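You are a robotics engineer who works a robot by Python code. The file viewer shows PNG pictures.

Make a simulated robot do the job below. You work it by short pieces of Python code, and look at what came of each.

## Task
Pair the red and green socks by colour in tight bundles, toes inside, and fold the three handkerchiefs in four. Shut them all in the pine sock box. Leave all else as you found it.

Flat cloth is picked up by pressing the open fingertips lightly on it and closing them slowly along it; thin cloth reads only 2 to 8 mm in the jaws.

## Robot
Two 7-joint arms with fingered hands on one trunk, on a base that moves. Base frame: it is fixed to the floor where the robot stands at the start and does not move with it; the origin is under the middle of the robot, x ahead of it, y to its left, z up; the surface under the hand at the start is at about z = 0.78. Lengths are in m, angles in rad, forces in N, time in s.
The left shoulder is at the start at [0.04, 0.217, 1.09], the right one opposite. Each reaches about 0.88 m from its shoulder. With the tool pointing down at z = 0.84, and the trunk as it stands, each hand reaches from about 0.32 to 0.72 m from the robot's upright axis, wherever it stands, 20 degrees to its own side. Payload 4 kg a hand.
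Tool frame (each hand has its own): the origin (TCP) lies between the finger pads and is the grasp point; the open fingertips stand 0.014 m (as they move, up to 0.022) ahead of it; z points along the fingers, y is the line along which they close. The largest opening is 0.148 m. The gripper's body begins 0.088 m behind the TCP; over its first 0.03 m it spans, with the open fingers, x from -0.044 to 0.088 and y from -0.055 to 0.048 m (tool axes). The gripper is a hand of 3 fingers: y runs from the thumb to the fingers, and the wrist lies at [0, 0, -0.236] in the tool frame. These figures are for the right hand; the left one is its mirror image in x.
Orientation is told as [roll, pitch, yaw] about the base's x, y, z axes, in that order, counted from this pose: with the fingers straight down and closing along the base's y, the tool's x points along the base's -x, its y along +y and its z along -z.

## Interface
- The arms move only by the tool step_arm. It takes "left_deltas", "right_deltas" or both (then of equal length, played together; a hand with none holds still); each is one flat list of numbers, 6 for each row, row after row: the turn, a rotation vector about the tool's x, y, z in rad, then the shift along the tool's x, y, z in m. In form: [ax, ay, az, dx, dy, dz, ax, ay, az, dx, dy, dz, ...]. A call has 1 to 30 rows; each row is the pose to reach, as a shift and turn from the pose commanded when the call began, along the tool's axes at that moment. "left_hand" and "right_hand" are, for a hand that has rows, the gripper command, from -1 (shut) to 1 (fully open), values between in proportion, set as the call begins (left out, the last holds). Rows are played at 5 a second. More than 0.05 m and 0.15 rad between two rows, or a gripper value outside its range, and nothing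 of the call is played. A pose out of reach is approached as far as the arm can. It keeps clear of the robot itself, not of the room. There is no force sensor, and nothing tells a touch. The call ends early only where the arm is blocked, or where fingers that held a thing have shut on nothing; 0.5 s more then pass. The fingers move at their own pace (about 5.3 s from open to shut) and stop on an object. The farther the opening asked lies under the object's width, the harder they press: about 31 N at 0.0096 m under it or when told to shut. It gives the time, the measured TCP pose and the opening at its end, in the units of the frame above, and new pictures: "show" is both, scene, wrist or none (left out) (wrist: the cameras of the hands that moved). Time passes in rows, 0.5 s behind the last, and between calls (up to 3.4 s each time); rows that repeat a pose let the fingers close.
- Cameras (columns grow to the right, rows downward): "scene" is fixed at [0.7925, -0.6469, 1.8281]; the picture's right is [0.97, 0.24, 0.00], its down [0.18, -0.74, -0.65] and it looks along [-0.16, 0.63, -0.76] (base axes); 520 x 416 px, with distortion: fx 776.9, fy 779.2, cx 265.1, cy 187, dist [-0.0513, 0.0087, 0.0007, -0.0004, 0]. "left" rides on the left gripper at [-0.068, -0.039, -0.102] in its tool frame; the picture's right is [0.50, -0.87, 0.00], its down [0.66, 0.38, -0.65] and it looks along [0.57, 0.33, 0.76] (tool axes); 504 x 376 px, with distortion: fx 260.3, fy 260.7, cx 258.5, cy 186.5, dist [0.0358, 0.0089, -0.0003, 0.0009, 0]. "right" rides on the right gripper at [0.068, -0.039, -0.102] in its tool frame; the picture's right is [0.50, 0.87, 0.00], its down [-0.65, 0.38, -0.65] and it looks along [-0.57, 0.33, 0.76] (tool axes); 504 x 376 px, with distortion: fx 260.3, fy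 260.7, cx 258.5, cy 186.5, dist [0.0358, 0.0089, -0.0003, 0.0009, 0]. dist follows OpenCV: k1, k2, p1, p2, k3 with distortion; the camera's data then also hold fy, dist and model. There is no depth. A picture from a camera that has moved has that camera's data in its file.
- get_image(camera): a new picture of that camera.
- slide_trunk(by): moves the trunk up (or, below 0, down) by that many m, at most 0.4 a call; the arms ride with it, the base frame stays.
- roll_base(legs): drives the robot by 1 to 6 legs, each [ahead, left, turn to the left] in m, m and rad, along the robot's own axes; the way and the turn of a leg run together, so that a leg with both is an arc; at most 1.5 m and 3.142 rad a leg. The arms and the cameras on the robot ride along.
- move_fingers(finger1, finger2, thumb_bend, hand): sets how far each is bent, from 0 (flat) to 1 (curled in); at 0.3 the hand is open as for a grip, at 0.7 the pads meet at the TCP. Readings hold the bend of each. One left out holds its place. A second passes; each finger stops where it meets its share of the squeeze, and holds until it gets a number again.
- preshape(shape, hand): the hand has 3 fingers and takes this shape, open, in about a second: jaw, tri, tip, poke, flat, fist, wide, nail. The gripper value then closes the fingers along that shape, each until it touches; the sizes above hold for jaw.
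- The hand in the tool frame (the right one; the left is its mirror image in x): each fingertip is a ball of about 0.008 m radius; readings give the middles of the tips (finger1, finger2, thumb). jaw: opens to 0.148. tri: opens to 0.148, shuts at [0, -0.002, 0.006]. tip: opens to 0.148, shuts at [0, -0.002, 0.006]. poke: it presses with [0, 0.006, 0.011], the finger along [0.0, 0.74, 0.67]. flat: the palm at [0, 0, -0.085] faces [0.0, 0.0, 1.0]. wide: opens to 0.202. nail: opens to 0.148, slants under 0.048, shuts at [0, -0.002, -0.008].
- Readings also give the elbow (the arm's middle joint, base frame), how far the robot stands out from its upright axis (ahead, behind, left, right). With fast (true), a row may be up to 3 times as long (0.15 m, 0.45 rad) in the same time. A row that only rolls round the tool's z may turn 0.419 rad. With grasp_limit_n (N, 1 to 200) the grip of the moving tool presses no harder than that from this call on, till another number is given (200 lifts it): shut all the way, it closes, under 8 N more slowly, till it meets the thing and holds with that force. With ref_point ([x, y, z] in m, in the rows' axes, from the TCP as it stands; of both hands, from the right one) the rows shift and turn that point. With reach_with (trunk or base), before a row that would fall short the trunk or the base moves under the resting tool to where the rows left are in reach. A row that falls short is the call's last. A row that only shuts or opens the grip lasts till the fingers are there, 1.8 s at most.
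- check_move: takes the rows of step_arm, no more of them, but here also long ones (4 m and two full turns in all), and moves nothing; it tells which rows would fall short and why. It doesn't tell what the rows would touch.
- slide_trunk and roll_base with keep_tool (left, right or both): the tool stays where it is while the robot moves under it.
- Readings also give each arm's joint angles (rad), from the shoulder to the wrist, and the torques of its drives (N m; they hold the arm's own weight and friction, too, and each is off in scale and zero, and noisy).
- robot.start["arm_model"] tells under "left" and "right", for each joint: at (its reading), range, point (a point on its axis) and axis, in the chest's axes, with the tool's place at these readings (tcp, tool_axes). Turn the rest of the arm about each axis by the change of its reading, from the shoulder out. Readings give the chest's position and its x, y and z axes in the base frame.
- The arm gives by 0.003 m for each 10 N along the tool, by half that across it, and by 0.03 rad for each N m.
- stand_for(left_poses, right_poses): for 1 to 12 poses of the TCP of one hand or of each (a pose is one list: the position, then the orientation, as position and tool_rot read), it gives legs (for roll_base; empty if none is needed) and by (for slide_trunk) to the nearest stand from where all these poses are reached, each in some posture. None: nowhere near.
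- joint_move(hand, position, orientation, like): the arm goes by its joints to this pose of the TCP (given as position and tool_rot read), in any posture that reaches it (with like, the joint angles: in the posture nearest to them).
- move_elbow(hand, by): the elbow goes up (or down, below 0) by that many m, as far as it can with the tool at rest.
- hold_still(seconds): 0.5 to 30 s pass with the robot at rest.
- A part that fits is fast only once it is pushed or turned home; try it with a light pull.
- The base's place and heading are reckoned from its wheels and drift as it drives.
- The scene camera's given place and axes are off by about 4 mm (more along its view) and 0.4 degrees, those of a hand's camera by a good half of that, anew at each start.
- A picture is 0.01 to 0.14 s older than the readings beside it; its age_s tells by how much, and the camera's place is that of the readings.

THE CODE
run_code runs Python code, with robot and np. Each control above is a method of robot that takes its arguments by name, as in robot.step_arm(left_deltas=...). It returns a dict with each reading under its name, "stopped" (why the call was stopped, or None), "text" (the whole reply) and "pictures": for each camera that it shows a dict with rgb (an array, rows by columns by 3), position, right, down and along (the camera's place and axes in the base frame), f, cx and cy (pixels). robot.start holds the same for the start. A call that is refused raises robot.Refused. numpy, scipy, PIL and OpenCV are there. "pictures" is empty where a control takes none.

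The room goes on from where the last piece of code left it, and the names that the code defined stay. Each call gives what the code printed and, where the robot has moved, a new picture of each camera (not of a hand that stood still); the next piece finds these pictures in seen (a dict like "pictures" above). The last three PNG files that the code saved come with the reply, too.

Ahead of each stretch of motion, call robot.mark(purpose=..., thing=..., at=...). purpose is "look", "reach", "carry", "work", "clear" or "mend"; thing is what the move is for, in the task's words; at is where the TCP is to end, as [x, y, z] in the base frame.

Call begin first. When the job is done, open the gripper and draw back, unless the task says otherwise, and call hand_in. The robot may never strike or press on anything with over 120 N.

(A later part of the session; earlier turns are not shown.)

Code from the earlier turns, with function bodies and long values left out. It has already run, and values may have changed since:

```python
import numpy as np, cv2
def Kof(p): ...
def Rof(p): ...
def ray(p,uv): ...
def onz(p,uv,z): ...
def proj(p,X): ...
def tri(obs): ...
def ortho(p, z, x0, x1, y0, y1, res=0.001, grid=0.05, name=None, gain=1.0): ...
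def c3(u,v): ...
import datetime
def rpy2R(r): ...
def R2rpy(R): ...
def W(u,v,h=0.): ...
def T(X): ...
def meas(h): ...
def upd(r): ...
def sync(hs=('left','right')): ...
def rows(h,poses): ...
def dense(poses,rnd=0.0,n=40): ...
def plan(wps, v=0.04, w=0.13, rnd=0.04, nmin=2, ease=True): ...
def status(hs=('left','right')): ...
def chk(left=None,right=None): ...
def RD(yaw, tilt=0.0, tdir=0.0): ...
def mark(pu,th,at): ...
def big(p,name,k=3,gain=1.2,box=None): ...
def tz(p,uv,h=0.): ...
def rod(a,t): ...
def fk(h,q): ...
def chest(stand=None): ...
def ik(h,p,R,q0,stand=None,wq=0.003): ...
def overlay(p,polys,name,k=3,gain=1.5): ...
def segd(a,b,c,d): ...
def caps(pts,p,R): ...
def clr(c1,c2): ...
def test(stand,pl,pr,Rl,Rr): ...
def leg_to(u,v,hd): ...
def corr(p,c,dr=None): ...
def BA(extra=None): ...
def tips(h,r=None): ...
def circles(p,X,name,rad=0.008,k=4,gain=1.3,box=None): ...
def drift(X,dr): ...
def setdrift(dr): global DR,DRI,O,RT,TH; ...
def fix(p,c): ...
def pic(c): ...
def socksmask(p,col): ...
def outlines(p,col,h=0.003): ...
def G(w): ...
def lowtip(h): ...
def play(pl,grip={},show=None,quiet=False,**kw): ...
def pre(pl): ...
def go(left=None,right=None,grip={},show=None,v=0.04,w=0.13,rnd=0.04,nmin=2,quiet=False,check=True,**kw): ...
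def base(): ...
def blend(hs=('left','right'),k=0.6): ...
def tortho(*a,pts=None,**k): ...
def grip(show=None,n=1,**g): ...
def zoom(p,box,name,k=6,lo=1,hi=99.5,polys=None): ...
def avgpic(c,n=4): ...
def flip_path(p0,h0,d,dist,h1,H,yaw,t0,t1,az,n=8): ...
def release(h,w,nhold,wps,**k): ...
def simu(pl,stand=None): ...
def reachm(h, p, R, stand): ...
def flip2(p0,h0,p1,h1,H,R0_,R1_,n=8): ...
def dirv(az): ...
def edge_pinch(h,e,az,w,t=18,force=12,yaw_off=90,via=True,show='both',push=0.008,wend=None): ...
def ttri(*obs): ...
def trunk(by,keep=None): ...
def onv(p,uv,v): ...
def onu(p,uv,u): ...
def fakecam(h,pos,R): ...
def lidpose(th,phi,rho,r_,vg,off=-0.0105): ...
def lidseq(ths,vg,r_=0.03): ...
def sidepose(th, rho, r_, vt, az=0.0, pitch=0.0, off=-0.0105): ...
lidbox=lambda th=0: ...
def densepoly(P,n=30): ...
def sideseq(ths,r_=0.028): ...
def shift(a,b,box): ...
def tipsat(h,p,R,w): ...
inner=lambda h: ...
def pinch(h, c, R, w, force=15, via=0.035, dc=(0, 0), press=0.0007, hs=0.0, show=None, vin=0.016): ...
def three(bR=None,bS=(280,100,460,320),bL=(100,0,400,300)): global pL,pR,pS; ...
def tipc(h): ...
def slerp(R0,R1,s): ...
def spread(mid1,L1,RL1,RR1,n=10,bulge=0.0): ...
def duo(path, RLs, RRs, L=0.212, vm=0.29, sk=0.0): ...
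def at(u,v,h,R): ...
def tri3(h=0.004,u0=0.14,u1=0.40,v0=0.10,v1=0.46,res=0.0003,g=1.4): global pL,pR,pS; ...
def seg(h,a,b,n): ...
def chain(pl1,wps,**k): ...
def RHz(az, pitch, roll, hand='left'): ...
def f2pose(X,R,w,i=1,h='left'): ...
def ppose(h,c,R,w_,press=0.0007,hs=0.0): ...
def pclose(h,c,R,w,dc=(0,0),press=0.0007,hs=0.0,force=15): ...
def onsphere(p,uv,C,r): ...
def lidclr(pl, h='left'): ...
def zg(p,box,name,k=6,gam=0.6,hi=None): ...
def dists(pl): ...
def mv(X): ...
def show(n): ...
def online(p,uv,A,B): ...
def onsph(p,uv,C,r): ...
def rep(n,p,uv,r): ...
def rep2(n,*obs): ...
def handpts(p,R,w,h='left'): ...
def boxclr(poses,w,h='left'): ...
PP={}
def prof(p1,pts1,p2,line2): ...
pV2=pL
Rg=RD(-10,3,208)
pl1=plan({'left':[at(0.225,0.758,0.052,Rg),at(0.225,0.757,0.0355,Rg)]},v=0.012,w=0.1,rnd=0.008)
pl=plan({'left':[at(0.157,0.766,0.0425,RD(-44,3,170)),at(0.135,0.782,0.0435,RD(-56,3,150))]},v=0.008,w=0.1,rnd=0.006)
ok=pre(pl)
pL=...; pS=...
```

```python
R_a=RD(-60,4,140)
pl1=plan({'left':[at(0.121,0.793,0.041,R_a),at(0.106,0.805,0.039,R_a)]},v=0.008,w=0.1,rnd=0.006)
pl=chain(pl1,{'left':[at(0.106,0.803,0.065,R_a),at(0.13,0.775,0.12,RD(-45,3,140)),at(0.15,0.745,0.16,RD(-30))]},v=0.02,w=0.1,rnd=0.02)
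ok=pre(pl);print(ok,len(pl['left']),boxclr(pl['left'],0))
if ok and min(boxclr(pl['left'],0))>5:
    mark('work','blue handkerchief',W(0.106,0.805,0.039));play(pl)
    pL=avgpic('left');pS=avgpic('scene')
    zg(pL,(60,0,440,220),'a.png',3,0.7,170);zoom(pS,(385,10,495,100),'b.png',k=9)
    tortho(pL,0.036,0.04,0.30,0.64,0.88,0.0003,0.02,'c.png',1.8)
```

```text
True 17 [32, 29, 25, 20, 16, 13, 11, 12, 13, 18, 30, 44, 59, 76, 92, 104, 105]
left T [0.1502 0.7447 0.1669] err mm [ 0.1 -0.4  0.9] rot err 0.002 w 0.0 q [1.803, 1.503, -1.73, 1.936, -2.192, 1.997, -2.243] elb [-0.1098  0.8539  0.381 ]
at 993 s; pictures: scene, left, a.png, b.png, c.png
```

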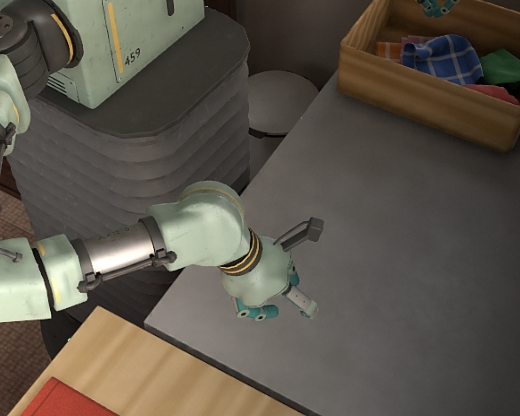

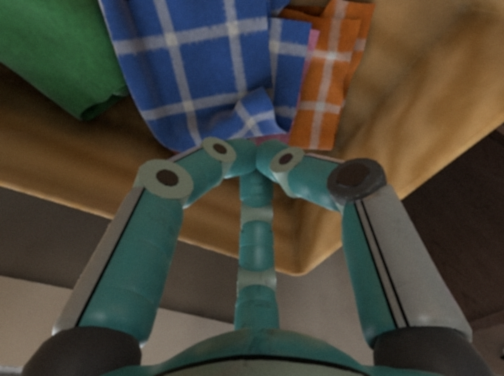

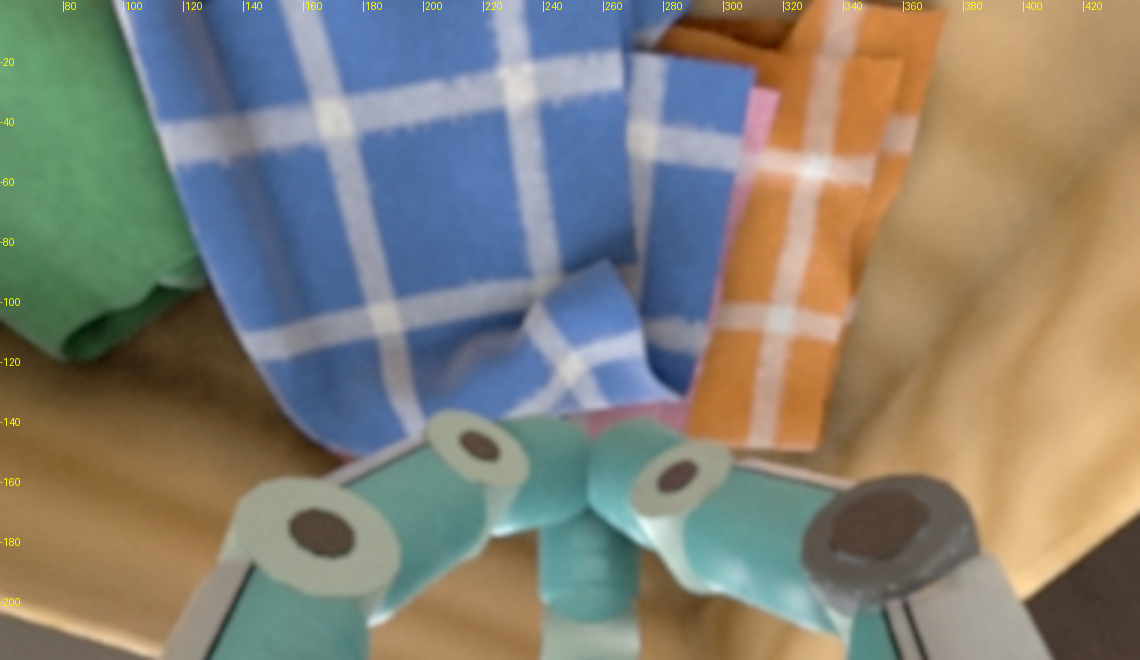

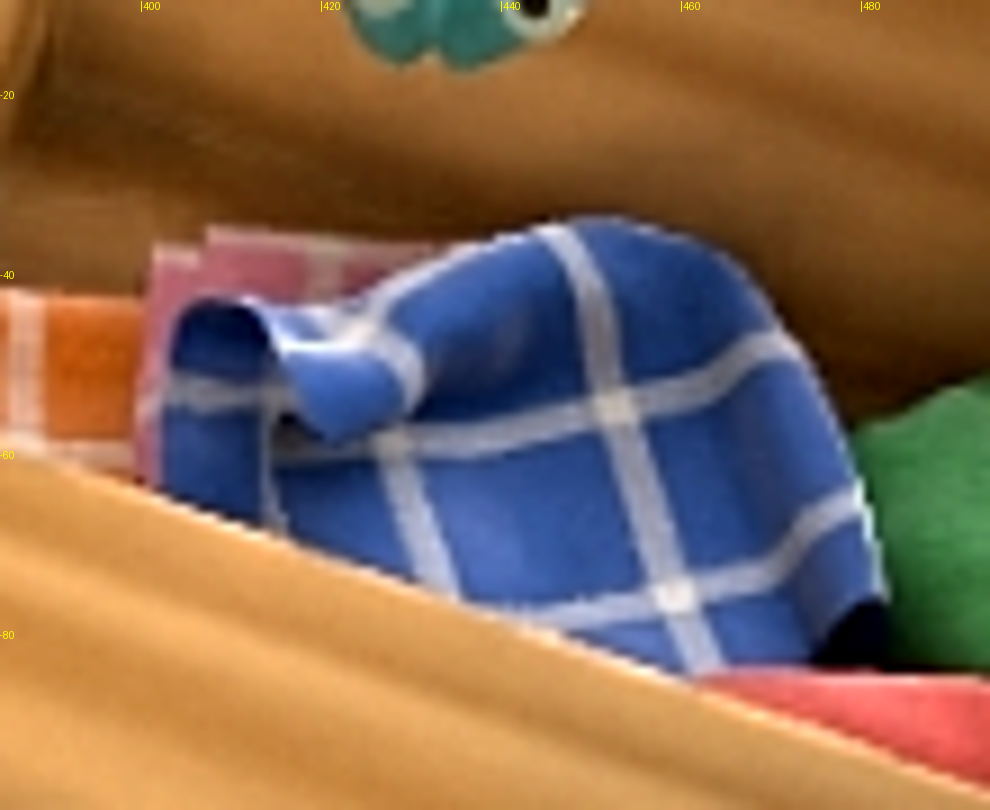

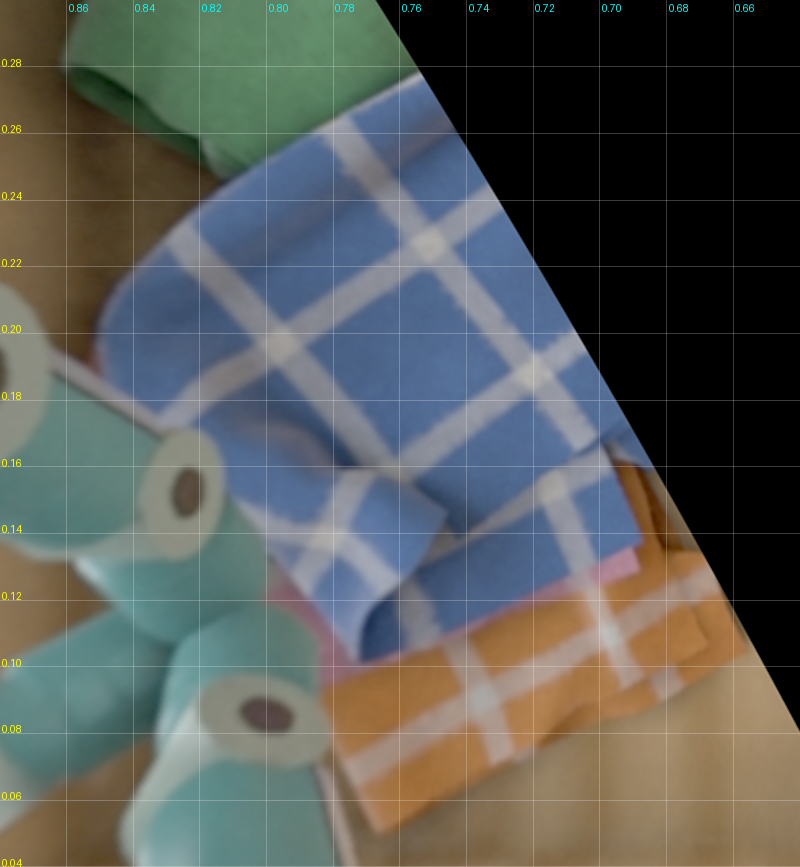

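```python
for n,a,b in [('pleat tip',(262,86),(421,58)),('x',(249,121),(424,46)),('st end',(273,114),(415,48)),('loop end',(286,131),(407,43)),('pleat st',(236,105),(430,52)),('4 x',(187,105),(452,55)),('4 x2',(170,39),(459,75.5)),('4 x3',(239,95),(428,59)),('crease x1',(197,142),(446,35)),('low st end',(294,112),(403,53))]:
    print(n,end=' ');PP[n]=ttri((pL,a),(pS,b))
pV3=pL
zg(pL,(180,60,320,160),'a.png',8,0.7,170)
```

```text
pleat tip [0.1483 0.7432 0.0456] [array([-0.2, -0.1]), array([-0.1, -0. ])]
x [0.1426 0.774  0.0513] [array([1.1, 0.5]), array([0.5, 0.2])]
st end [0.1288 0.7569 0.0532] [array([0., 0.]), array([0., 0.])]
loop end [0.1084 0.766  0.051 ] [array([0.4, 0.3]), array([0.2, 0.1])]
pleat st [0.1587 0.7683 0.0468] [array([1.3, 0.4]), array([0.6, 0.1])]
4 x [0.1969 0.7957 0.0356] [array([0.9, 0. ]), array([ 0.4, -0. ])]
4 x2 [0.2284 0.7545 0.0262] [array([0.4, 0. ]), array([ 0.2, -0. ])]
4 x3 [0.1584 0.765  0.0309] [array([1.3, 0.4]), array([0.6, 0.1])]
crease x1 [0.1758 0.8031 0.0728] [array([2.5, 0.1]), array([ 1.1, -0. ])]
low st end [0.1074 0.7522 0.0349] [array([0., 0.]), array([0., 0.])]
at 993 s; pictures: a.png
```

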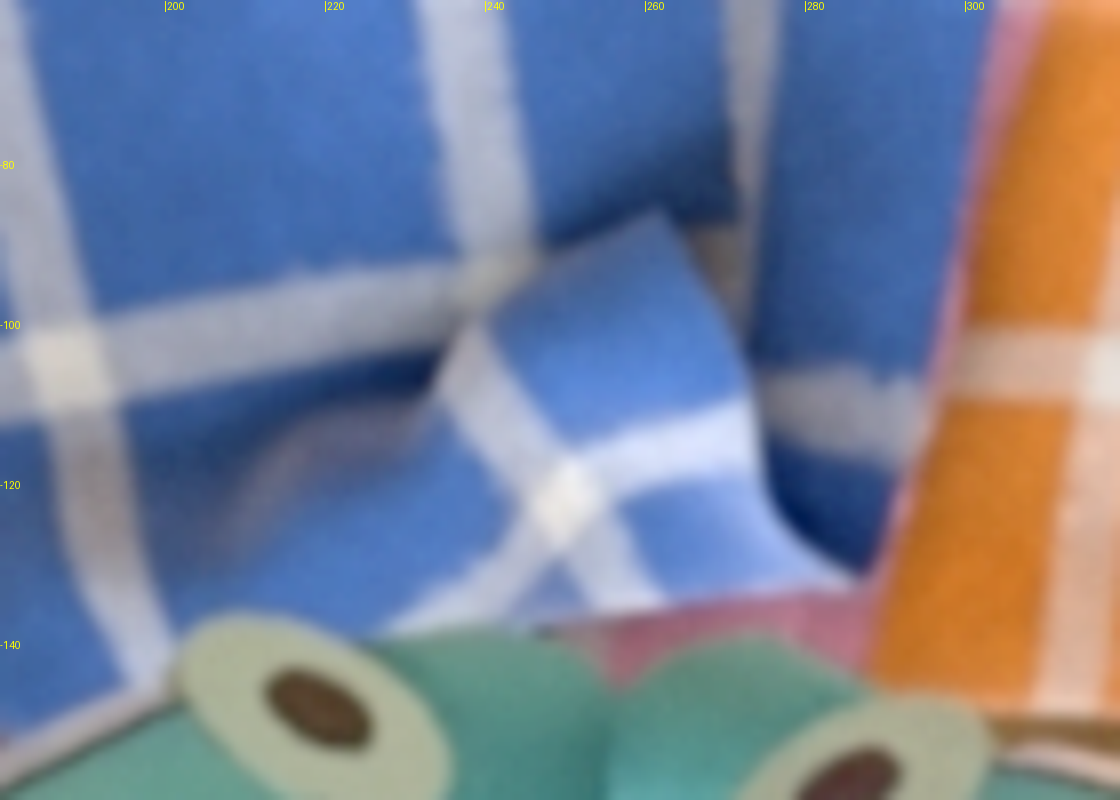

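```python
Rs=RD(-30,15,-60);w=0.035
hv=f2pose((0.125,0.727,0.07),Rs,w);print(T(tipsat('left',*hv,w)))
print(boxclr([f2pose(x,Rs,w) for x in[(0.125,0.727,0.036),(0.153,0.706,0.035)]],w))
mark('reach','blue handkerchief',W(0.125,0.727,0.07))
go(left=hv,grip={'left':G(w)},v=0.016)
pL=avgpic('left');pS=avgpic('scene')
zg(pL,(60,40,440,320),'a.png',3,0.7,170)
tortho(pL,0.031,0.06,0.28,0.64,0.84,0.00025,0.02,'c.png',1.8);tortho(pV3,0.031,0.06,0.28,0.64,0.84,0.00025,0.02,'b.png',1.8)
```

```text
[[0.1626 0.706  0.0799]
 [0.125  0.727  0.07  ]
 [0.1243 0.684  0.0799]]
[32, 11]
left T [0.1368 0.7069 0.083 ] err mm [ 0.2 -0.2  0.6] rot err 0.006 w 0.036 q [1.607, 1.616, -1.833, 2.016, -1.902, 1.353, -2.026] elb [-0.1504  0.8611  0.365 ]
at 995 s; pictures: scene, left, a.png, c.png, b.png
```

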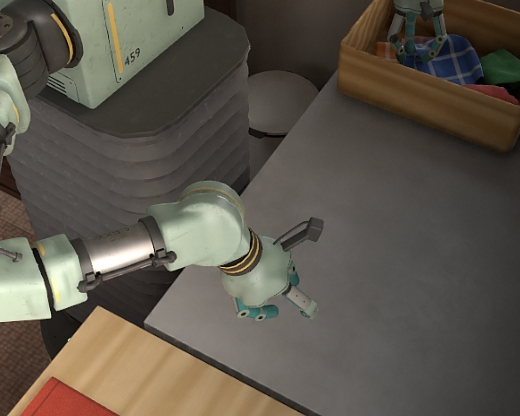

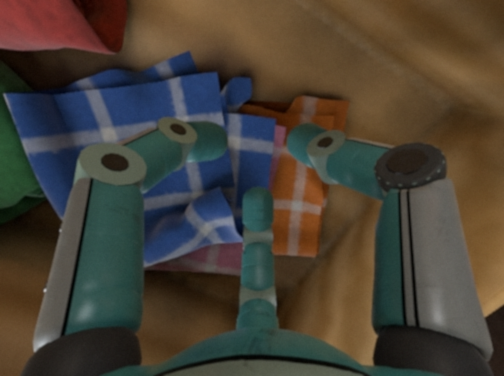

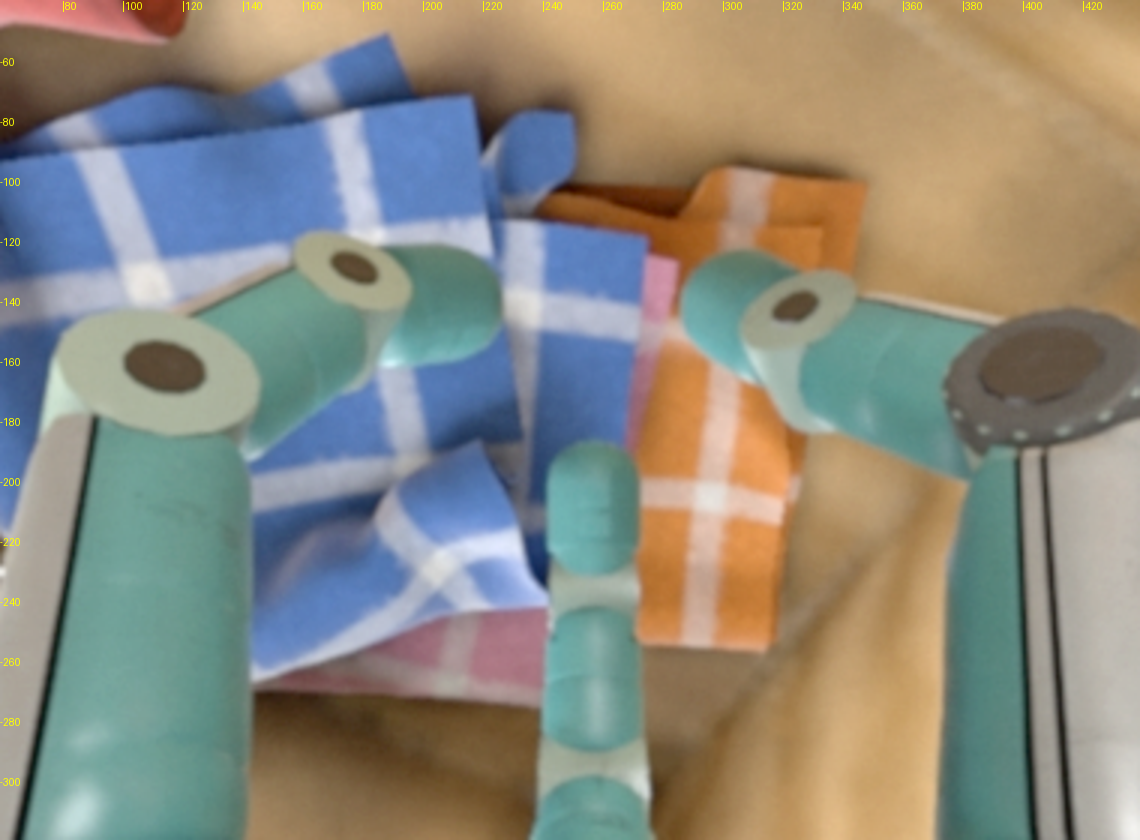

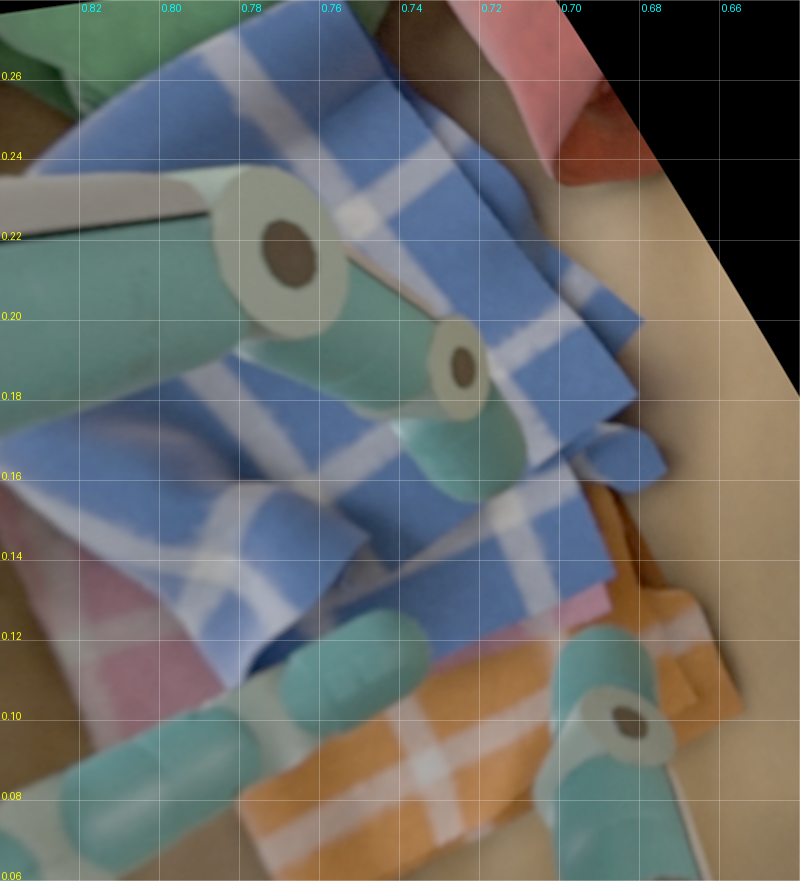

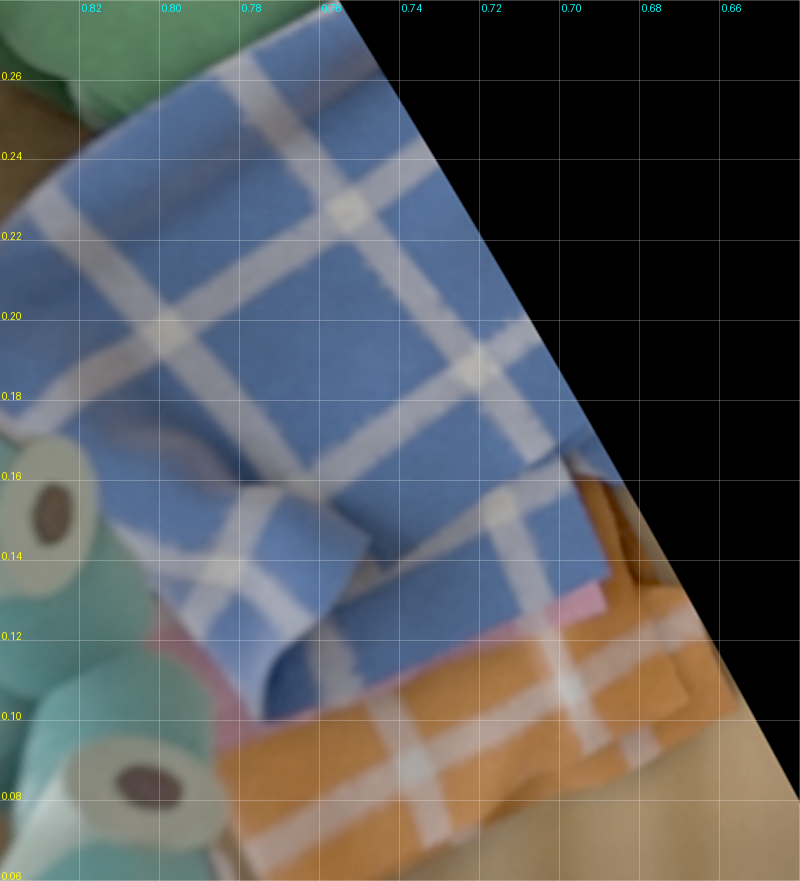

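```python
X=ttri((pL,(235,142)),(pV3,(274,46)));X2=ttri((pL,(275,118)),(pV3,(311,22)));ttri((pL,(216,71)),(pV2,(391,58)))
hs_=max(0.024,min(0.032,(X[2]+X2[2])/2));print(hs_)
P=[(0.127,0.727,0.05),(0.127,0.727,hs_+0.0055),(0.142,0.717,hs_+0.005),(0.157,0.708,hs_+0.005)]
wps=[f2pose(x,Rs,w) for x in P]
pl1=plan({'left':wps[:2]},0.012,0.1,0.006)
pl=chain(pl1,{'left':wps[2:]},v=0.007,w=0.1,rnd=0.004)
pl=chain(pl,{'left':[f2pose((0.152,0.712,0.06),Rs,w),f2pose((0.135,0.735,0.085),Rs,w)]},v=0.016,w=0.1,rnd=0.012)
ok=pre(pl);bc=boxclr(pl['left'],w);print(ok,len(pl['left']),bc)
if ok and min(bc)>5:
    mark('work','blue handkerchief',W(*P[-1]));play(pl)
    pV4=pL;pL=avgpic('left');pS=avgpic('scene')
    zg(pL,(0,20,420,320),'a.png',3,0.7,170);zoom(pS,(385,10,495,100),'b.png',k=9)
    tortho(pL,0.031,0.06,0.28,0.64,0.86,0.00025,0.02,'c.png',1.8)
```

```text
[0.1505 0.718  0.0142] [array([0. , 0.1]), array([-0. , -0.1])]
[0.1349 0.6876 0.0208] [array([0.1, 0.5]), array([-0.1, -0.5])]
[0.1834 0.6821 0.016 ] [array([-0. ,  0.1]), array([ 0.1, -0.1])]
0.024
True 21 [33, 32, 32, 32, 32, 32, 31, 29, 26, 22, 19, 17, 14, 13, 14, 15, 17, 24, 34, 41, 45]
left T [0.1467 0.7149 0.0978] err mm [ 0.1 -0.2  0.4] rot err 0.004 w 0.036 q [1.599, 1.606, -1.772, 1.974, -1.888, 1.414, -2.08] elb [-0.1473  0.8609  0.367 ]
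at 999 s; pictures: scene, left, a.png, b.png, c.png
```

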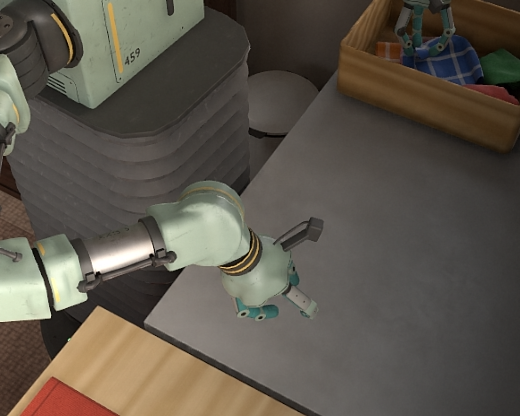

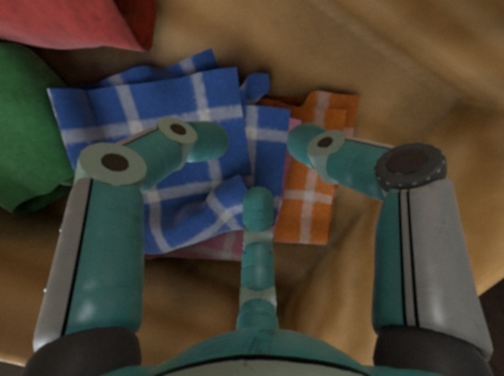

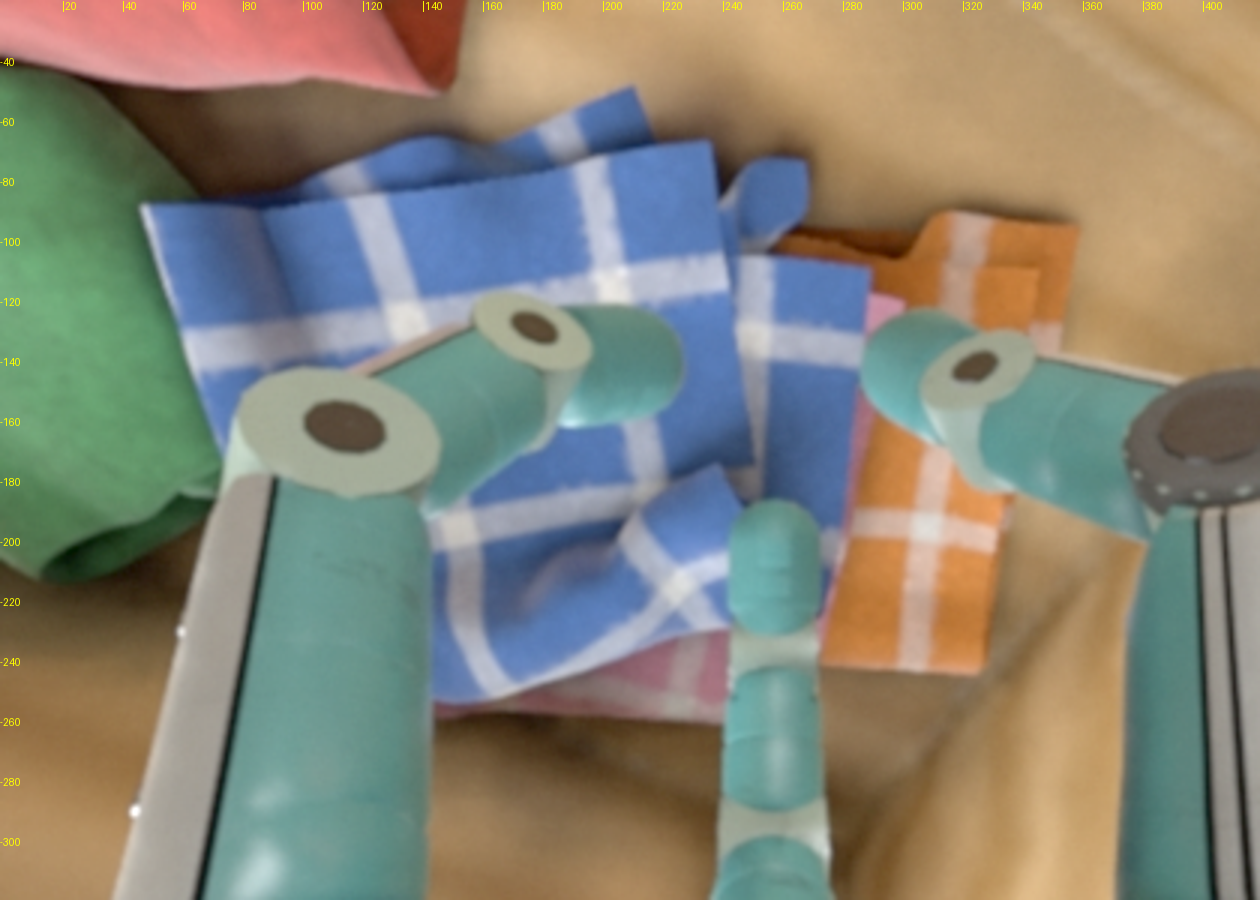

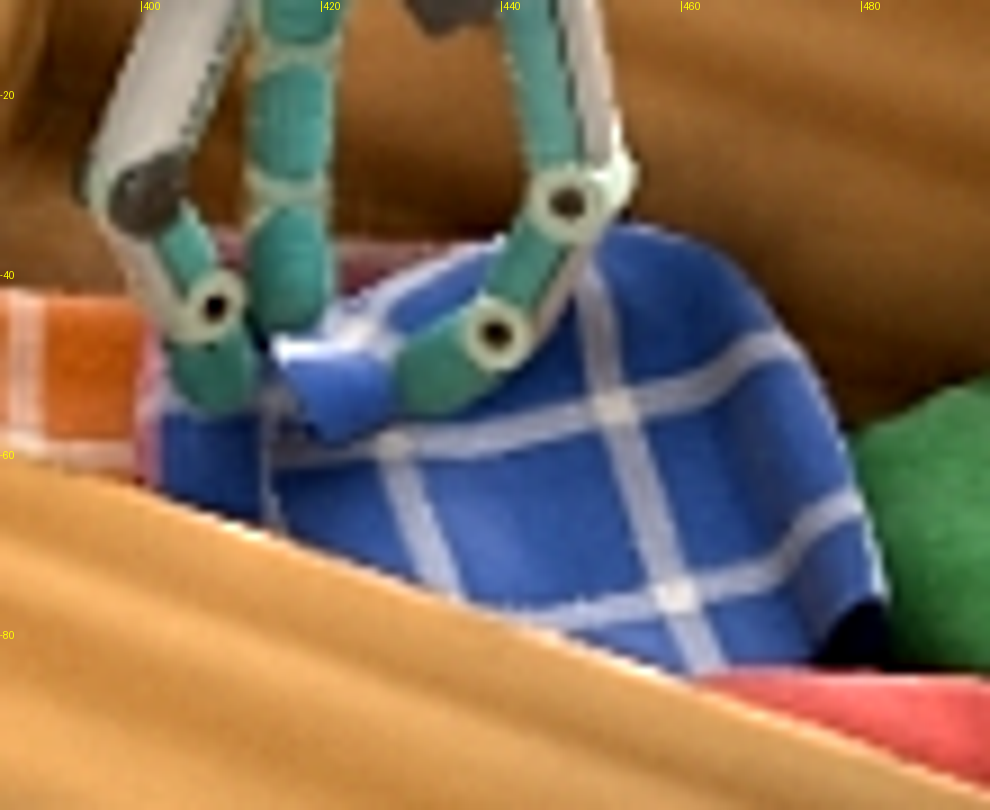

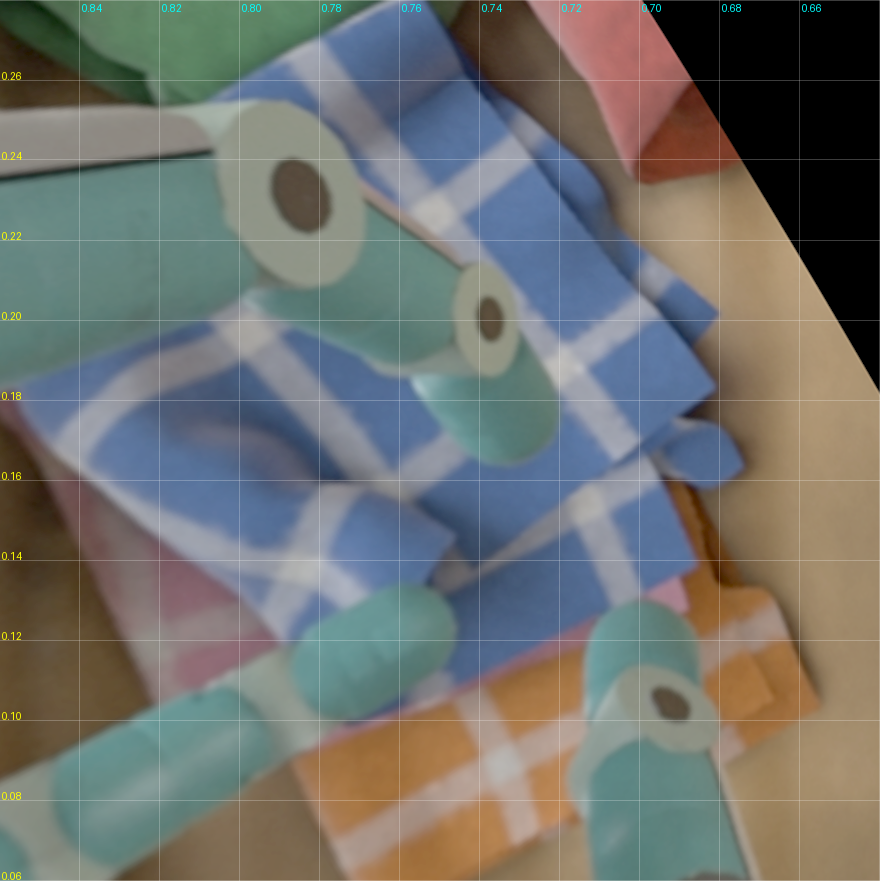

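```python
P=[(0.125,0.728,0.045),(0.125,0.728,0.0238),(0.141,0.718,0.0228),(0.157,0.708,0.0225)]
wps=[f2pose(x,Rs,w) for x in P]
pl1=plan({'left':wps[:2]},0.013,0.1,0.006)
pl=chain(pl1,{'left':wps[2:]},v=0.007,w=0.1,rnd=0.004)
pl=chain(pl,{'left':[f2pose((0.155,0.712,0.055),Rs,w),f2pose((0.14,0.745,0.085),Rs,w)]},v=0.016,w=0.1,rnd=0.012)
ok=pre(pl);bc=boxclr(pl['left'],w);print(ok,len(pl['left']),bc)
if ok and min(bc)>5:
    mark('work','blue handkerchief',W(*P[-1]));play(pl)
    pV5=pL;pL=avgpic('left');pS=avgpic('scene')
    zg(pL,(0,20,420,320),'a.png',3,0.7,170);zoom(pS,(385,10,495,100),'b.png',k=9)
    tortho(pL,0.02,0.06,0.28,0.64,0.86,0.00025,0.02,'c.png',1.8)
```

```text
True 22 [43, 39, 36, 34, 33, 33, 33, 32, 30, 26, 23, 20, 17, 14, 13, 14, 15, 19, 28, 40, 50, 54]
left T [0.1513 0.7252 0.0981] err mm [-0.1  0.3  0.7] rot err 0.006 w 0.036 q [1.655, 1.604, -1.822, 1.93, -1.876, 1.424, -2.124] elb [-0.1463  0.8612  0.367 ]
at 1004 s; pictures: scene, left, a.png, b.png, c.png
```

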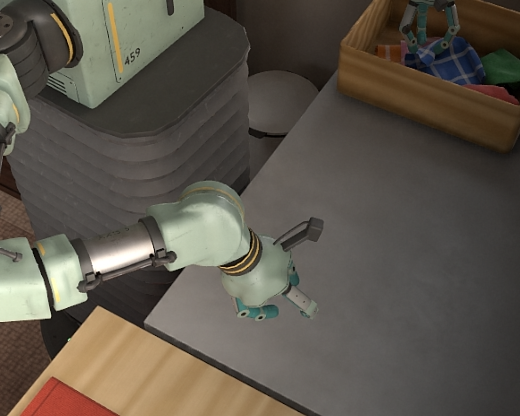

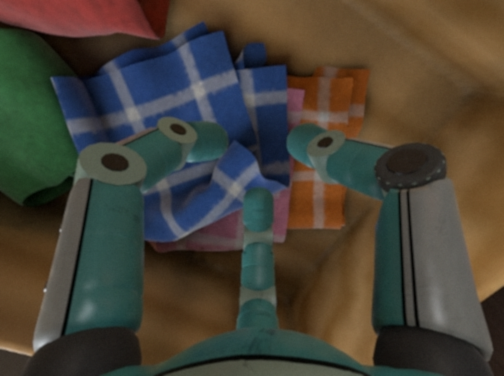

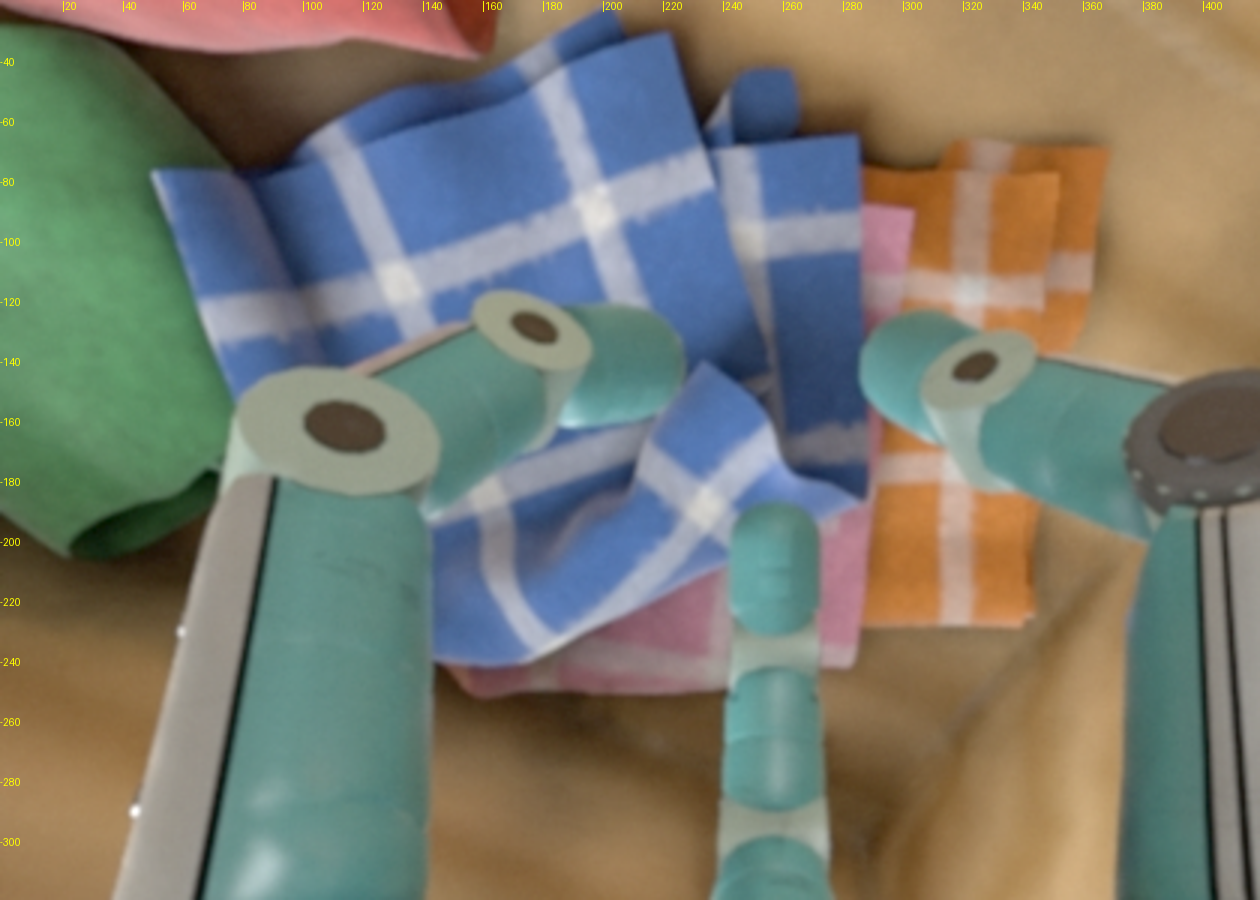

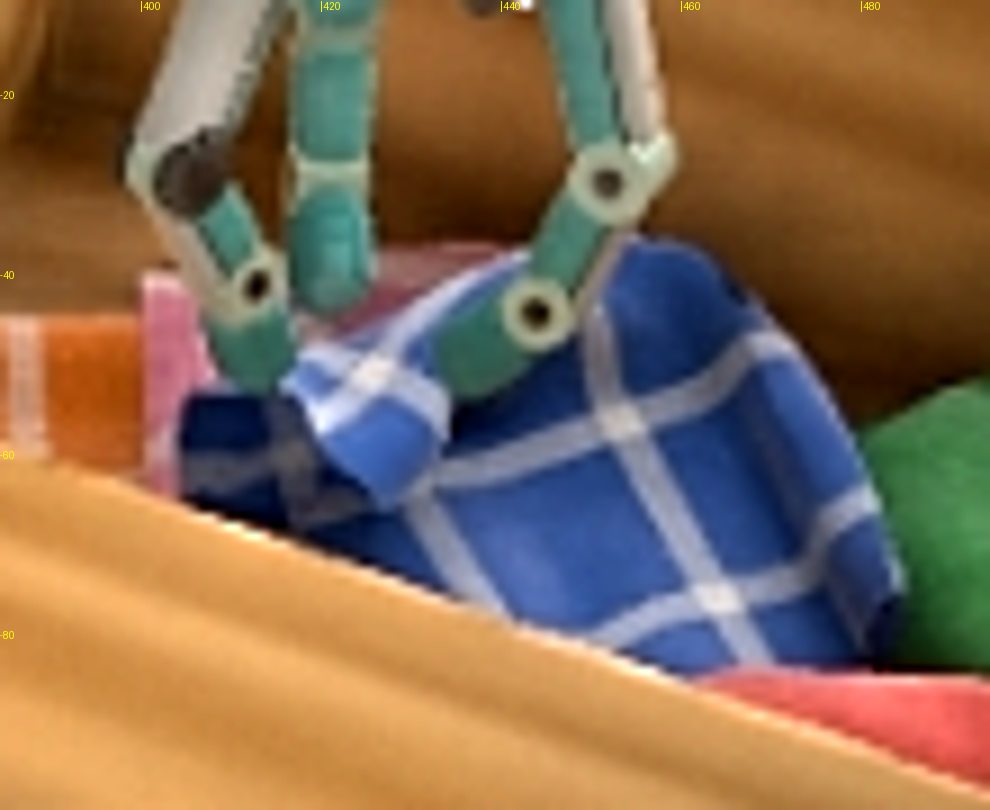

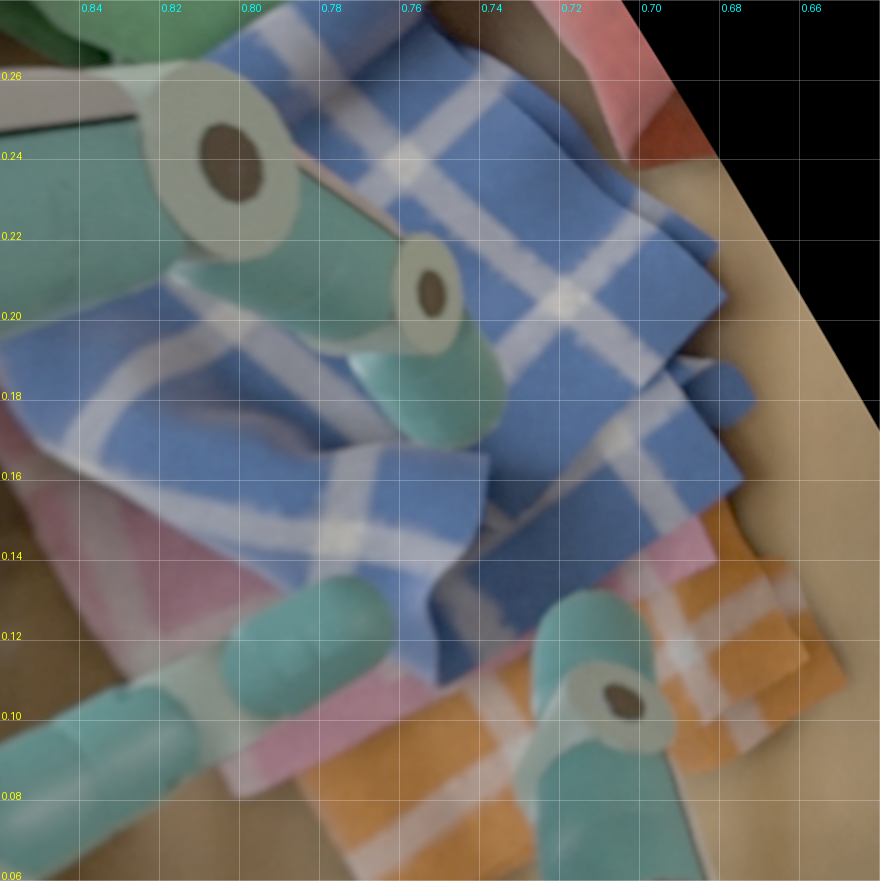

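```python
for n,a,b in [('pleat tip',(234,141),(427,65)),('x',(234,189),(425.5,51)),('st end',(255,164),(419,56)),('loop end',(287,186),(404,54)),('pleat st',(214,175),(433,56)),('4 x',(161,184),(453,56.5)),('4 x2',(132,114),(464,76)),('crease x1',(180,236),(448,37))]:
    print(n,end=' ');PP[n]=ttri((pL,a),(pS,b))
pV6=pL
```

```text
pleat tip [0.1666 0.7319 0.0435] [array([0.6, 0.2]), array([0.2, 0. ])]
x [0.1507 0.76   0.0522] [array([0.6, 0.2]), array([0.2, 0.1])]
st end [0.1472 0.735  0.0556] [array([1.7, 0.7]), array([0.6, 0.2])]
loop end [0.1141 0.7436 0.04  ] [array([2. , 1.3]), array([0.7, 0.5])]
pleat st [0.1675 0.7602 0.0463] [array([0.4, 0.1]), array([0.2, 0. ])]
4 x [0.1992 0.7935 0.0341] [array([-0.1,  0. ]), array([-0.,  0.])]
4 x2 [0.2375 0.7564 0.0273] [array([-0.3,  0. ]), array([-0.1,  0. ])]
crease x1 [0.1715 0.8171 0.0552] [array([-5.4,  0.9]), array([-2. ,  0.5])]
at 1004 s; pictures: none, as the robot has not moved
```

```python
Rg=RD(-35,4,145)
pl1=plan({'left':[at(0.163,0.742,0.075,Rg),at(0.161,0.743,0.052,Rg),at(0.156,0.747,0.040,Rg)]},v=0.008,w=0.08,rnd=0.008)
pl=chain(pl1,{'left':[at(0.135,0.762,0.0375,Rg),at(0.112,0.779,0.0365,Rg)]},v=0.007,w=0.1,rnd=0.006)
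pl=chain(pl,{'left':[at(0.109,0.781,0.065,Rg),at(0.14,0.74,0.125,RD(-32,8,-60))]},v=0.018,w=0.1,rnd=0.015)
ok=pre(pl);bc=boxclr(pl['left'],0.0);print(ok,len(pl['left']),len(pl1['left']),bc)
if ok and min(bc)>5:
    mark('work','blue handkerchief',W(0.112,0.779,0.0365));play(pl,grip={'left':-1},grasp_limit_n=12)
    pL=avgpic('left');pS=avgpic('scene')
    zg(pL,(20,0,440,260),'a.png',3,0.7,170);zoom(pS,(380,10,495,100),'b.png',k=9)
    tortho(pL,0.028,0.04,0.30,0.64,0.88,0.0003,0.02,'c.png',1.8)
```

```text
True 29 11 [61, 61, 62, 63, 59, 51, 45, 39, 34, 32, 31, 32, 33, 36, 39, 42, 45, 49, 46, 43, 41, 41, 40, 43, 51, 61, 72, 81, 85]
left T [0.1399 0.7409 0.1314] err mm [0.4 0.1 0.5] rot err 0.001 w 0.0 q [1.651, 1.6, -1.689, 1.962, -2.028, 1.703, -2.21] elb [-0.1441  0.8608  0.371 ]
at 1010 s; pictures: scene, left, a.png, b.png, c.png
```

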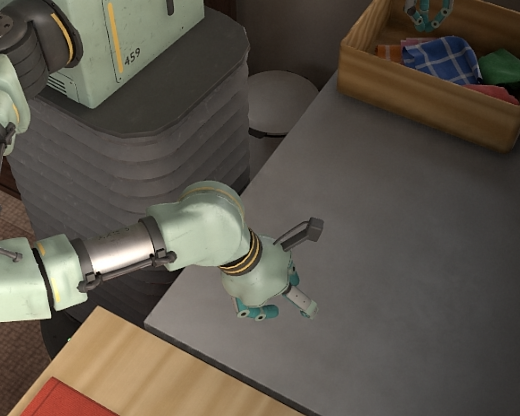

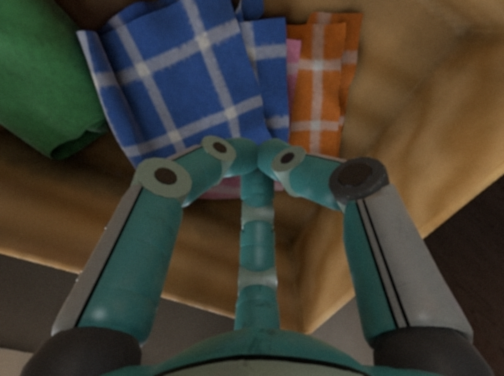

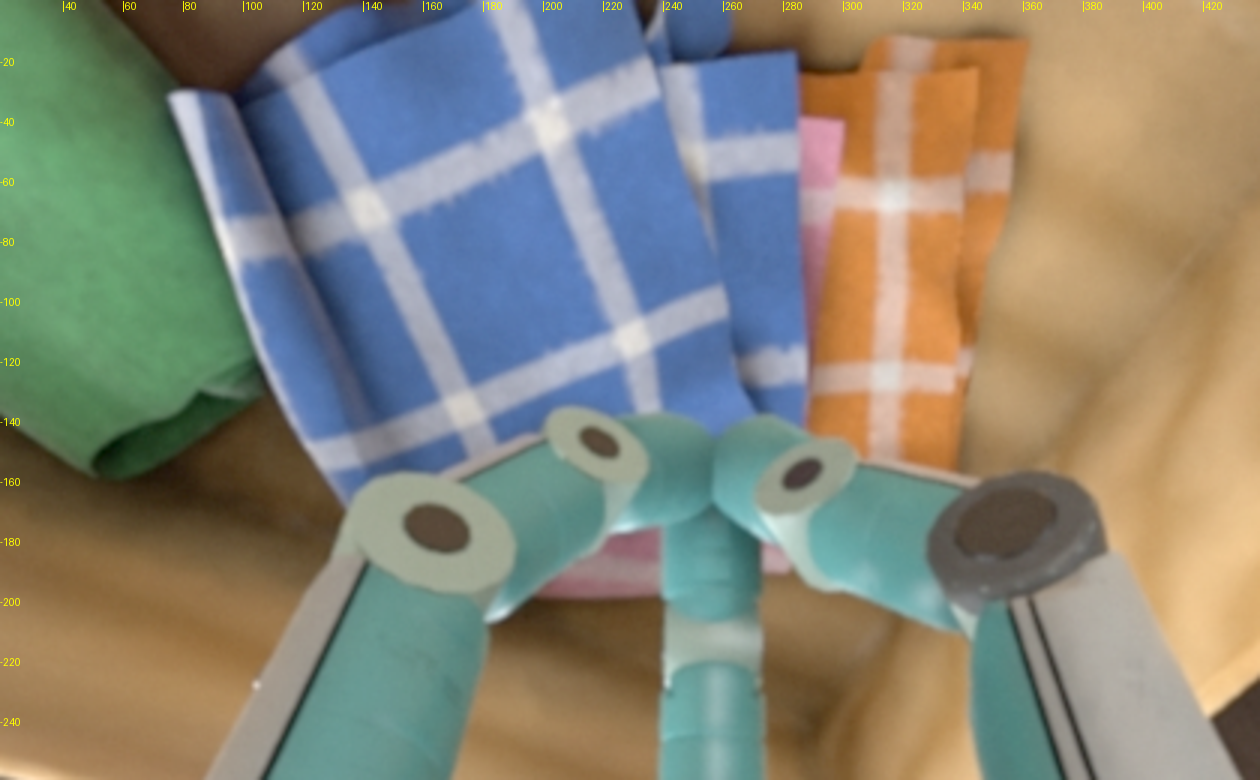

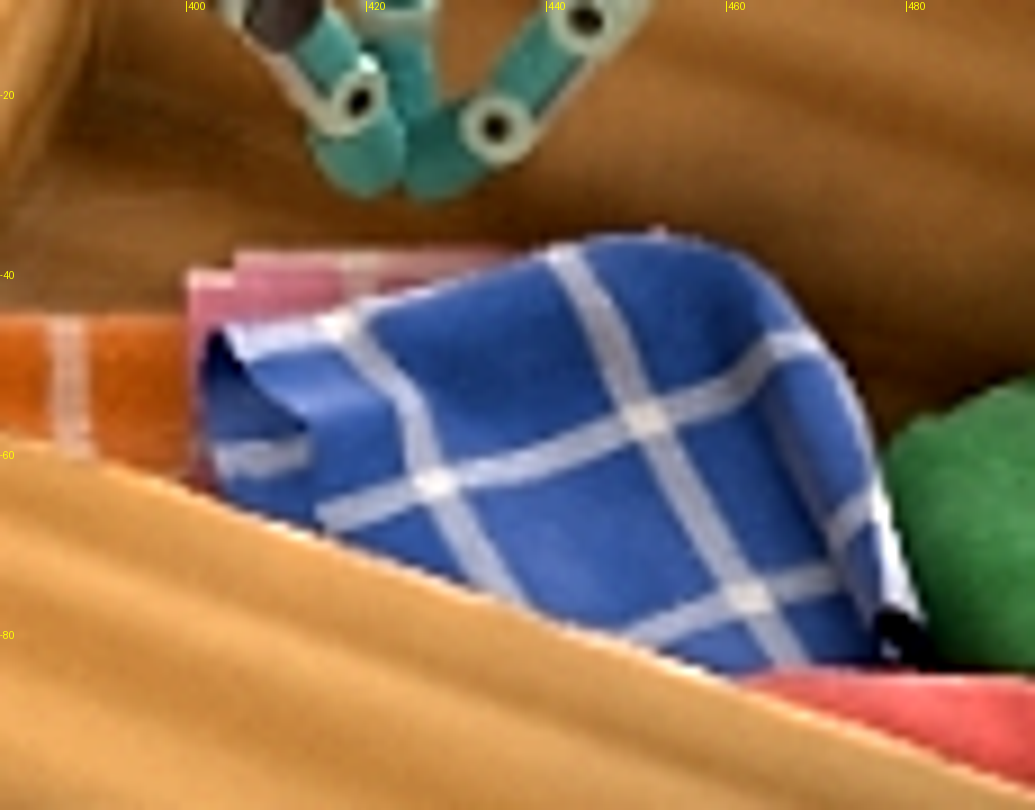

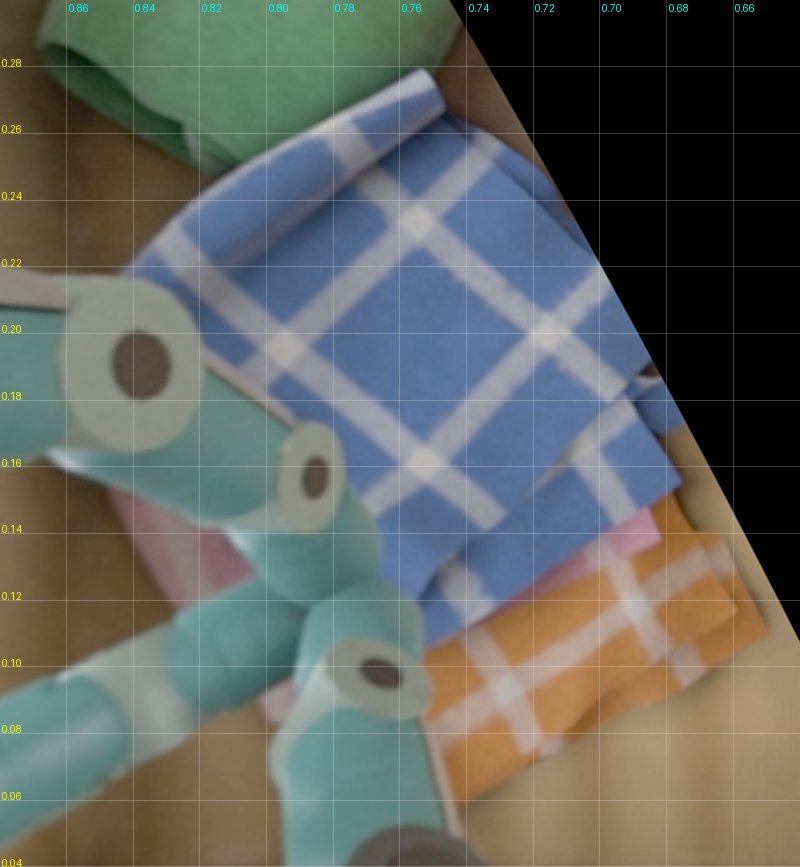

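```python
for n,a,b in [('F end',(80,31),(478.5,78)),('F x2',(99,78),(476,65)),('F x1',(125,150),(468,47.5)),('4 x',(173,136),(451,56)),('4 x2',(141,69),(462.5,75.5)),('4 x3',(229,112),(427.5,63)),('st end',(260,99),(415,66.5)),('low st',(286,120),(403,60.5))]:
    print(n,end=' ');PP[n]=ttri((pL,a),(pS,b))
for n,b,v in [('crease x2',(417,46),0.782),('crease x1',(442,38),0.822),('apex',(455,36),0.84),('crease end',(405,47),0.765)]:
    o=T(np.array(pS['position']));d=T(np.array(pS['position'])+np.array(ray(pS,b)).reshape(-1)[-3:])-o
    print(n,(o+d*(v-o[1])/d[1]).round(3))
print(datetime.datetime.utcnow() if hasattr(datetime,'datetime') else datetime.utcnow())
```

```text
F end [0.2685 0.7461 0.044 ] [array([ 1. , -0.2]), array([ 0.3, -0.1])]
F x2 [0.2518 0.7676 0.0525] [array([-2.5,  0.6]), array([-0.7,  0.4])]
F x1 [0.2218 0.8092 0.056 ] [array([ 0.9, -0.4]), array([ 0.3, -0.2])]
4 x [0.1957 0.7912 0.0357] [array([ 0.1, -0. ]), array([ 0., -0.])]
4 x2 [0.2345 0.7552 0.0281] [array([-0.3,  0. ]), array([-0.1,  0. ])]
4 x3 [0.162  0.7511 0.0325] [array([0.7, 0.1]), array([0.3, 0. ])]
st end [0.1441 0.7305 0.0308] [array([1.1, 0.3]), array([0.5, 0.1])]
low st [0.1165 0.7353 0.0307] [array([1.5, 0.7]), array([0.6, 0.3])]
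crease x2 [0.125 0.782 0.039]
crease x1 [0.162 0.822 0.047]
apex [0.184 0.84  0.048]
crease end [0.106 0.765 0.041]
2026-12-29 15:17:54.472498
at 1010 s; pictures: none, as the robot has not moved
```

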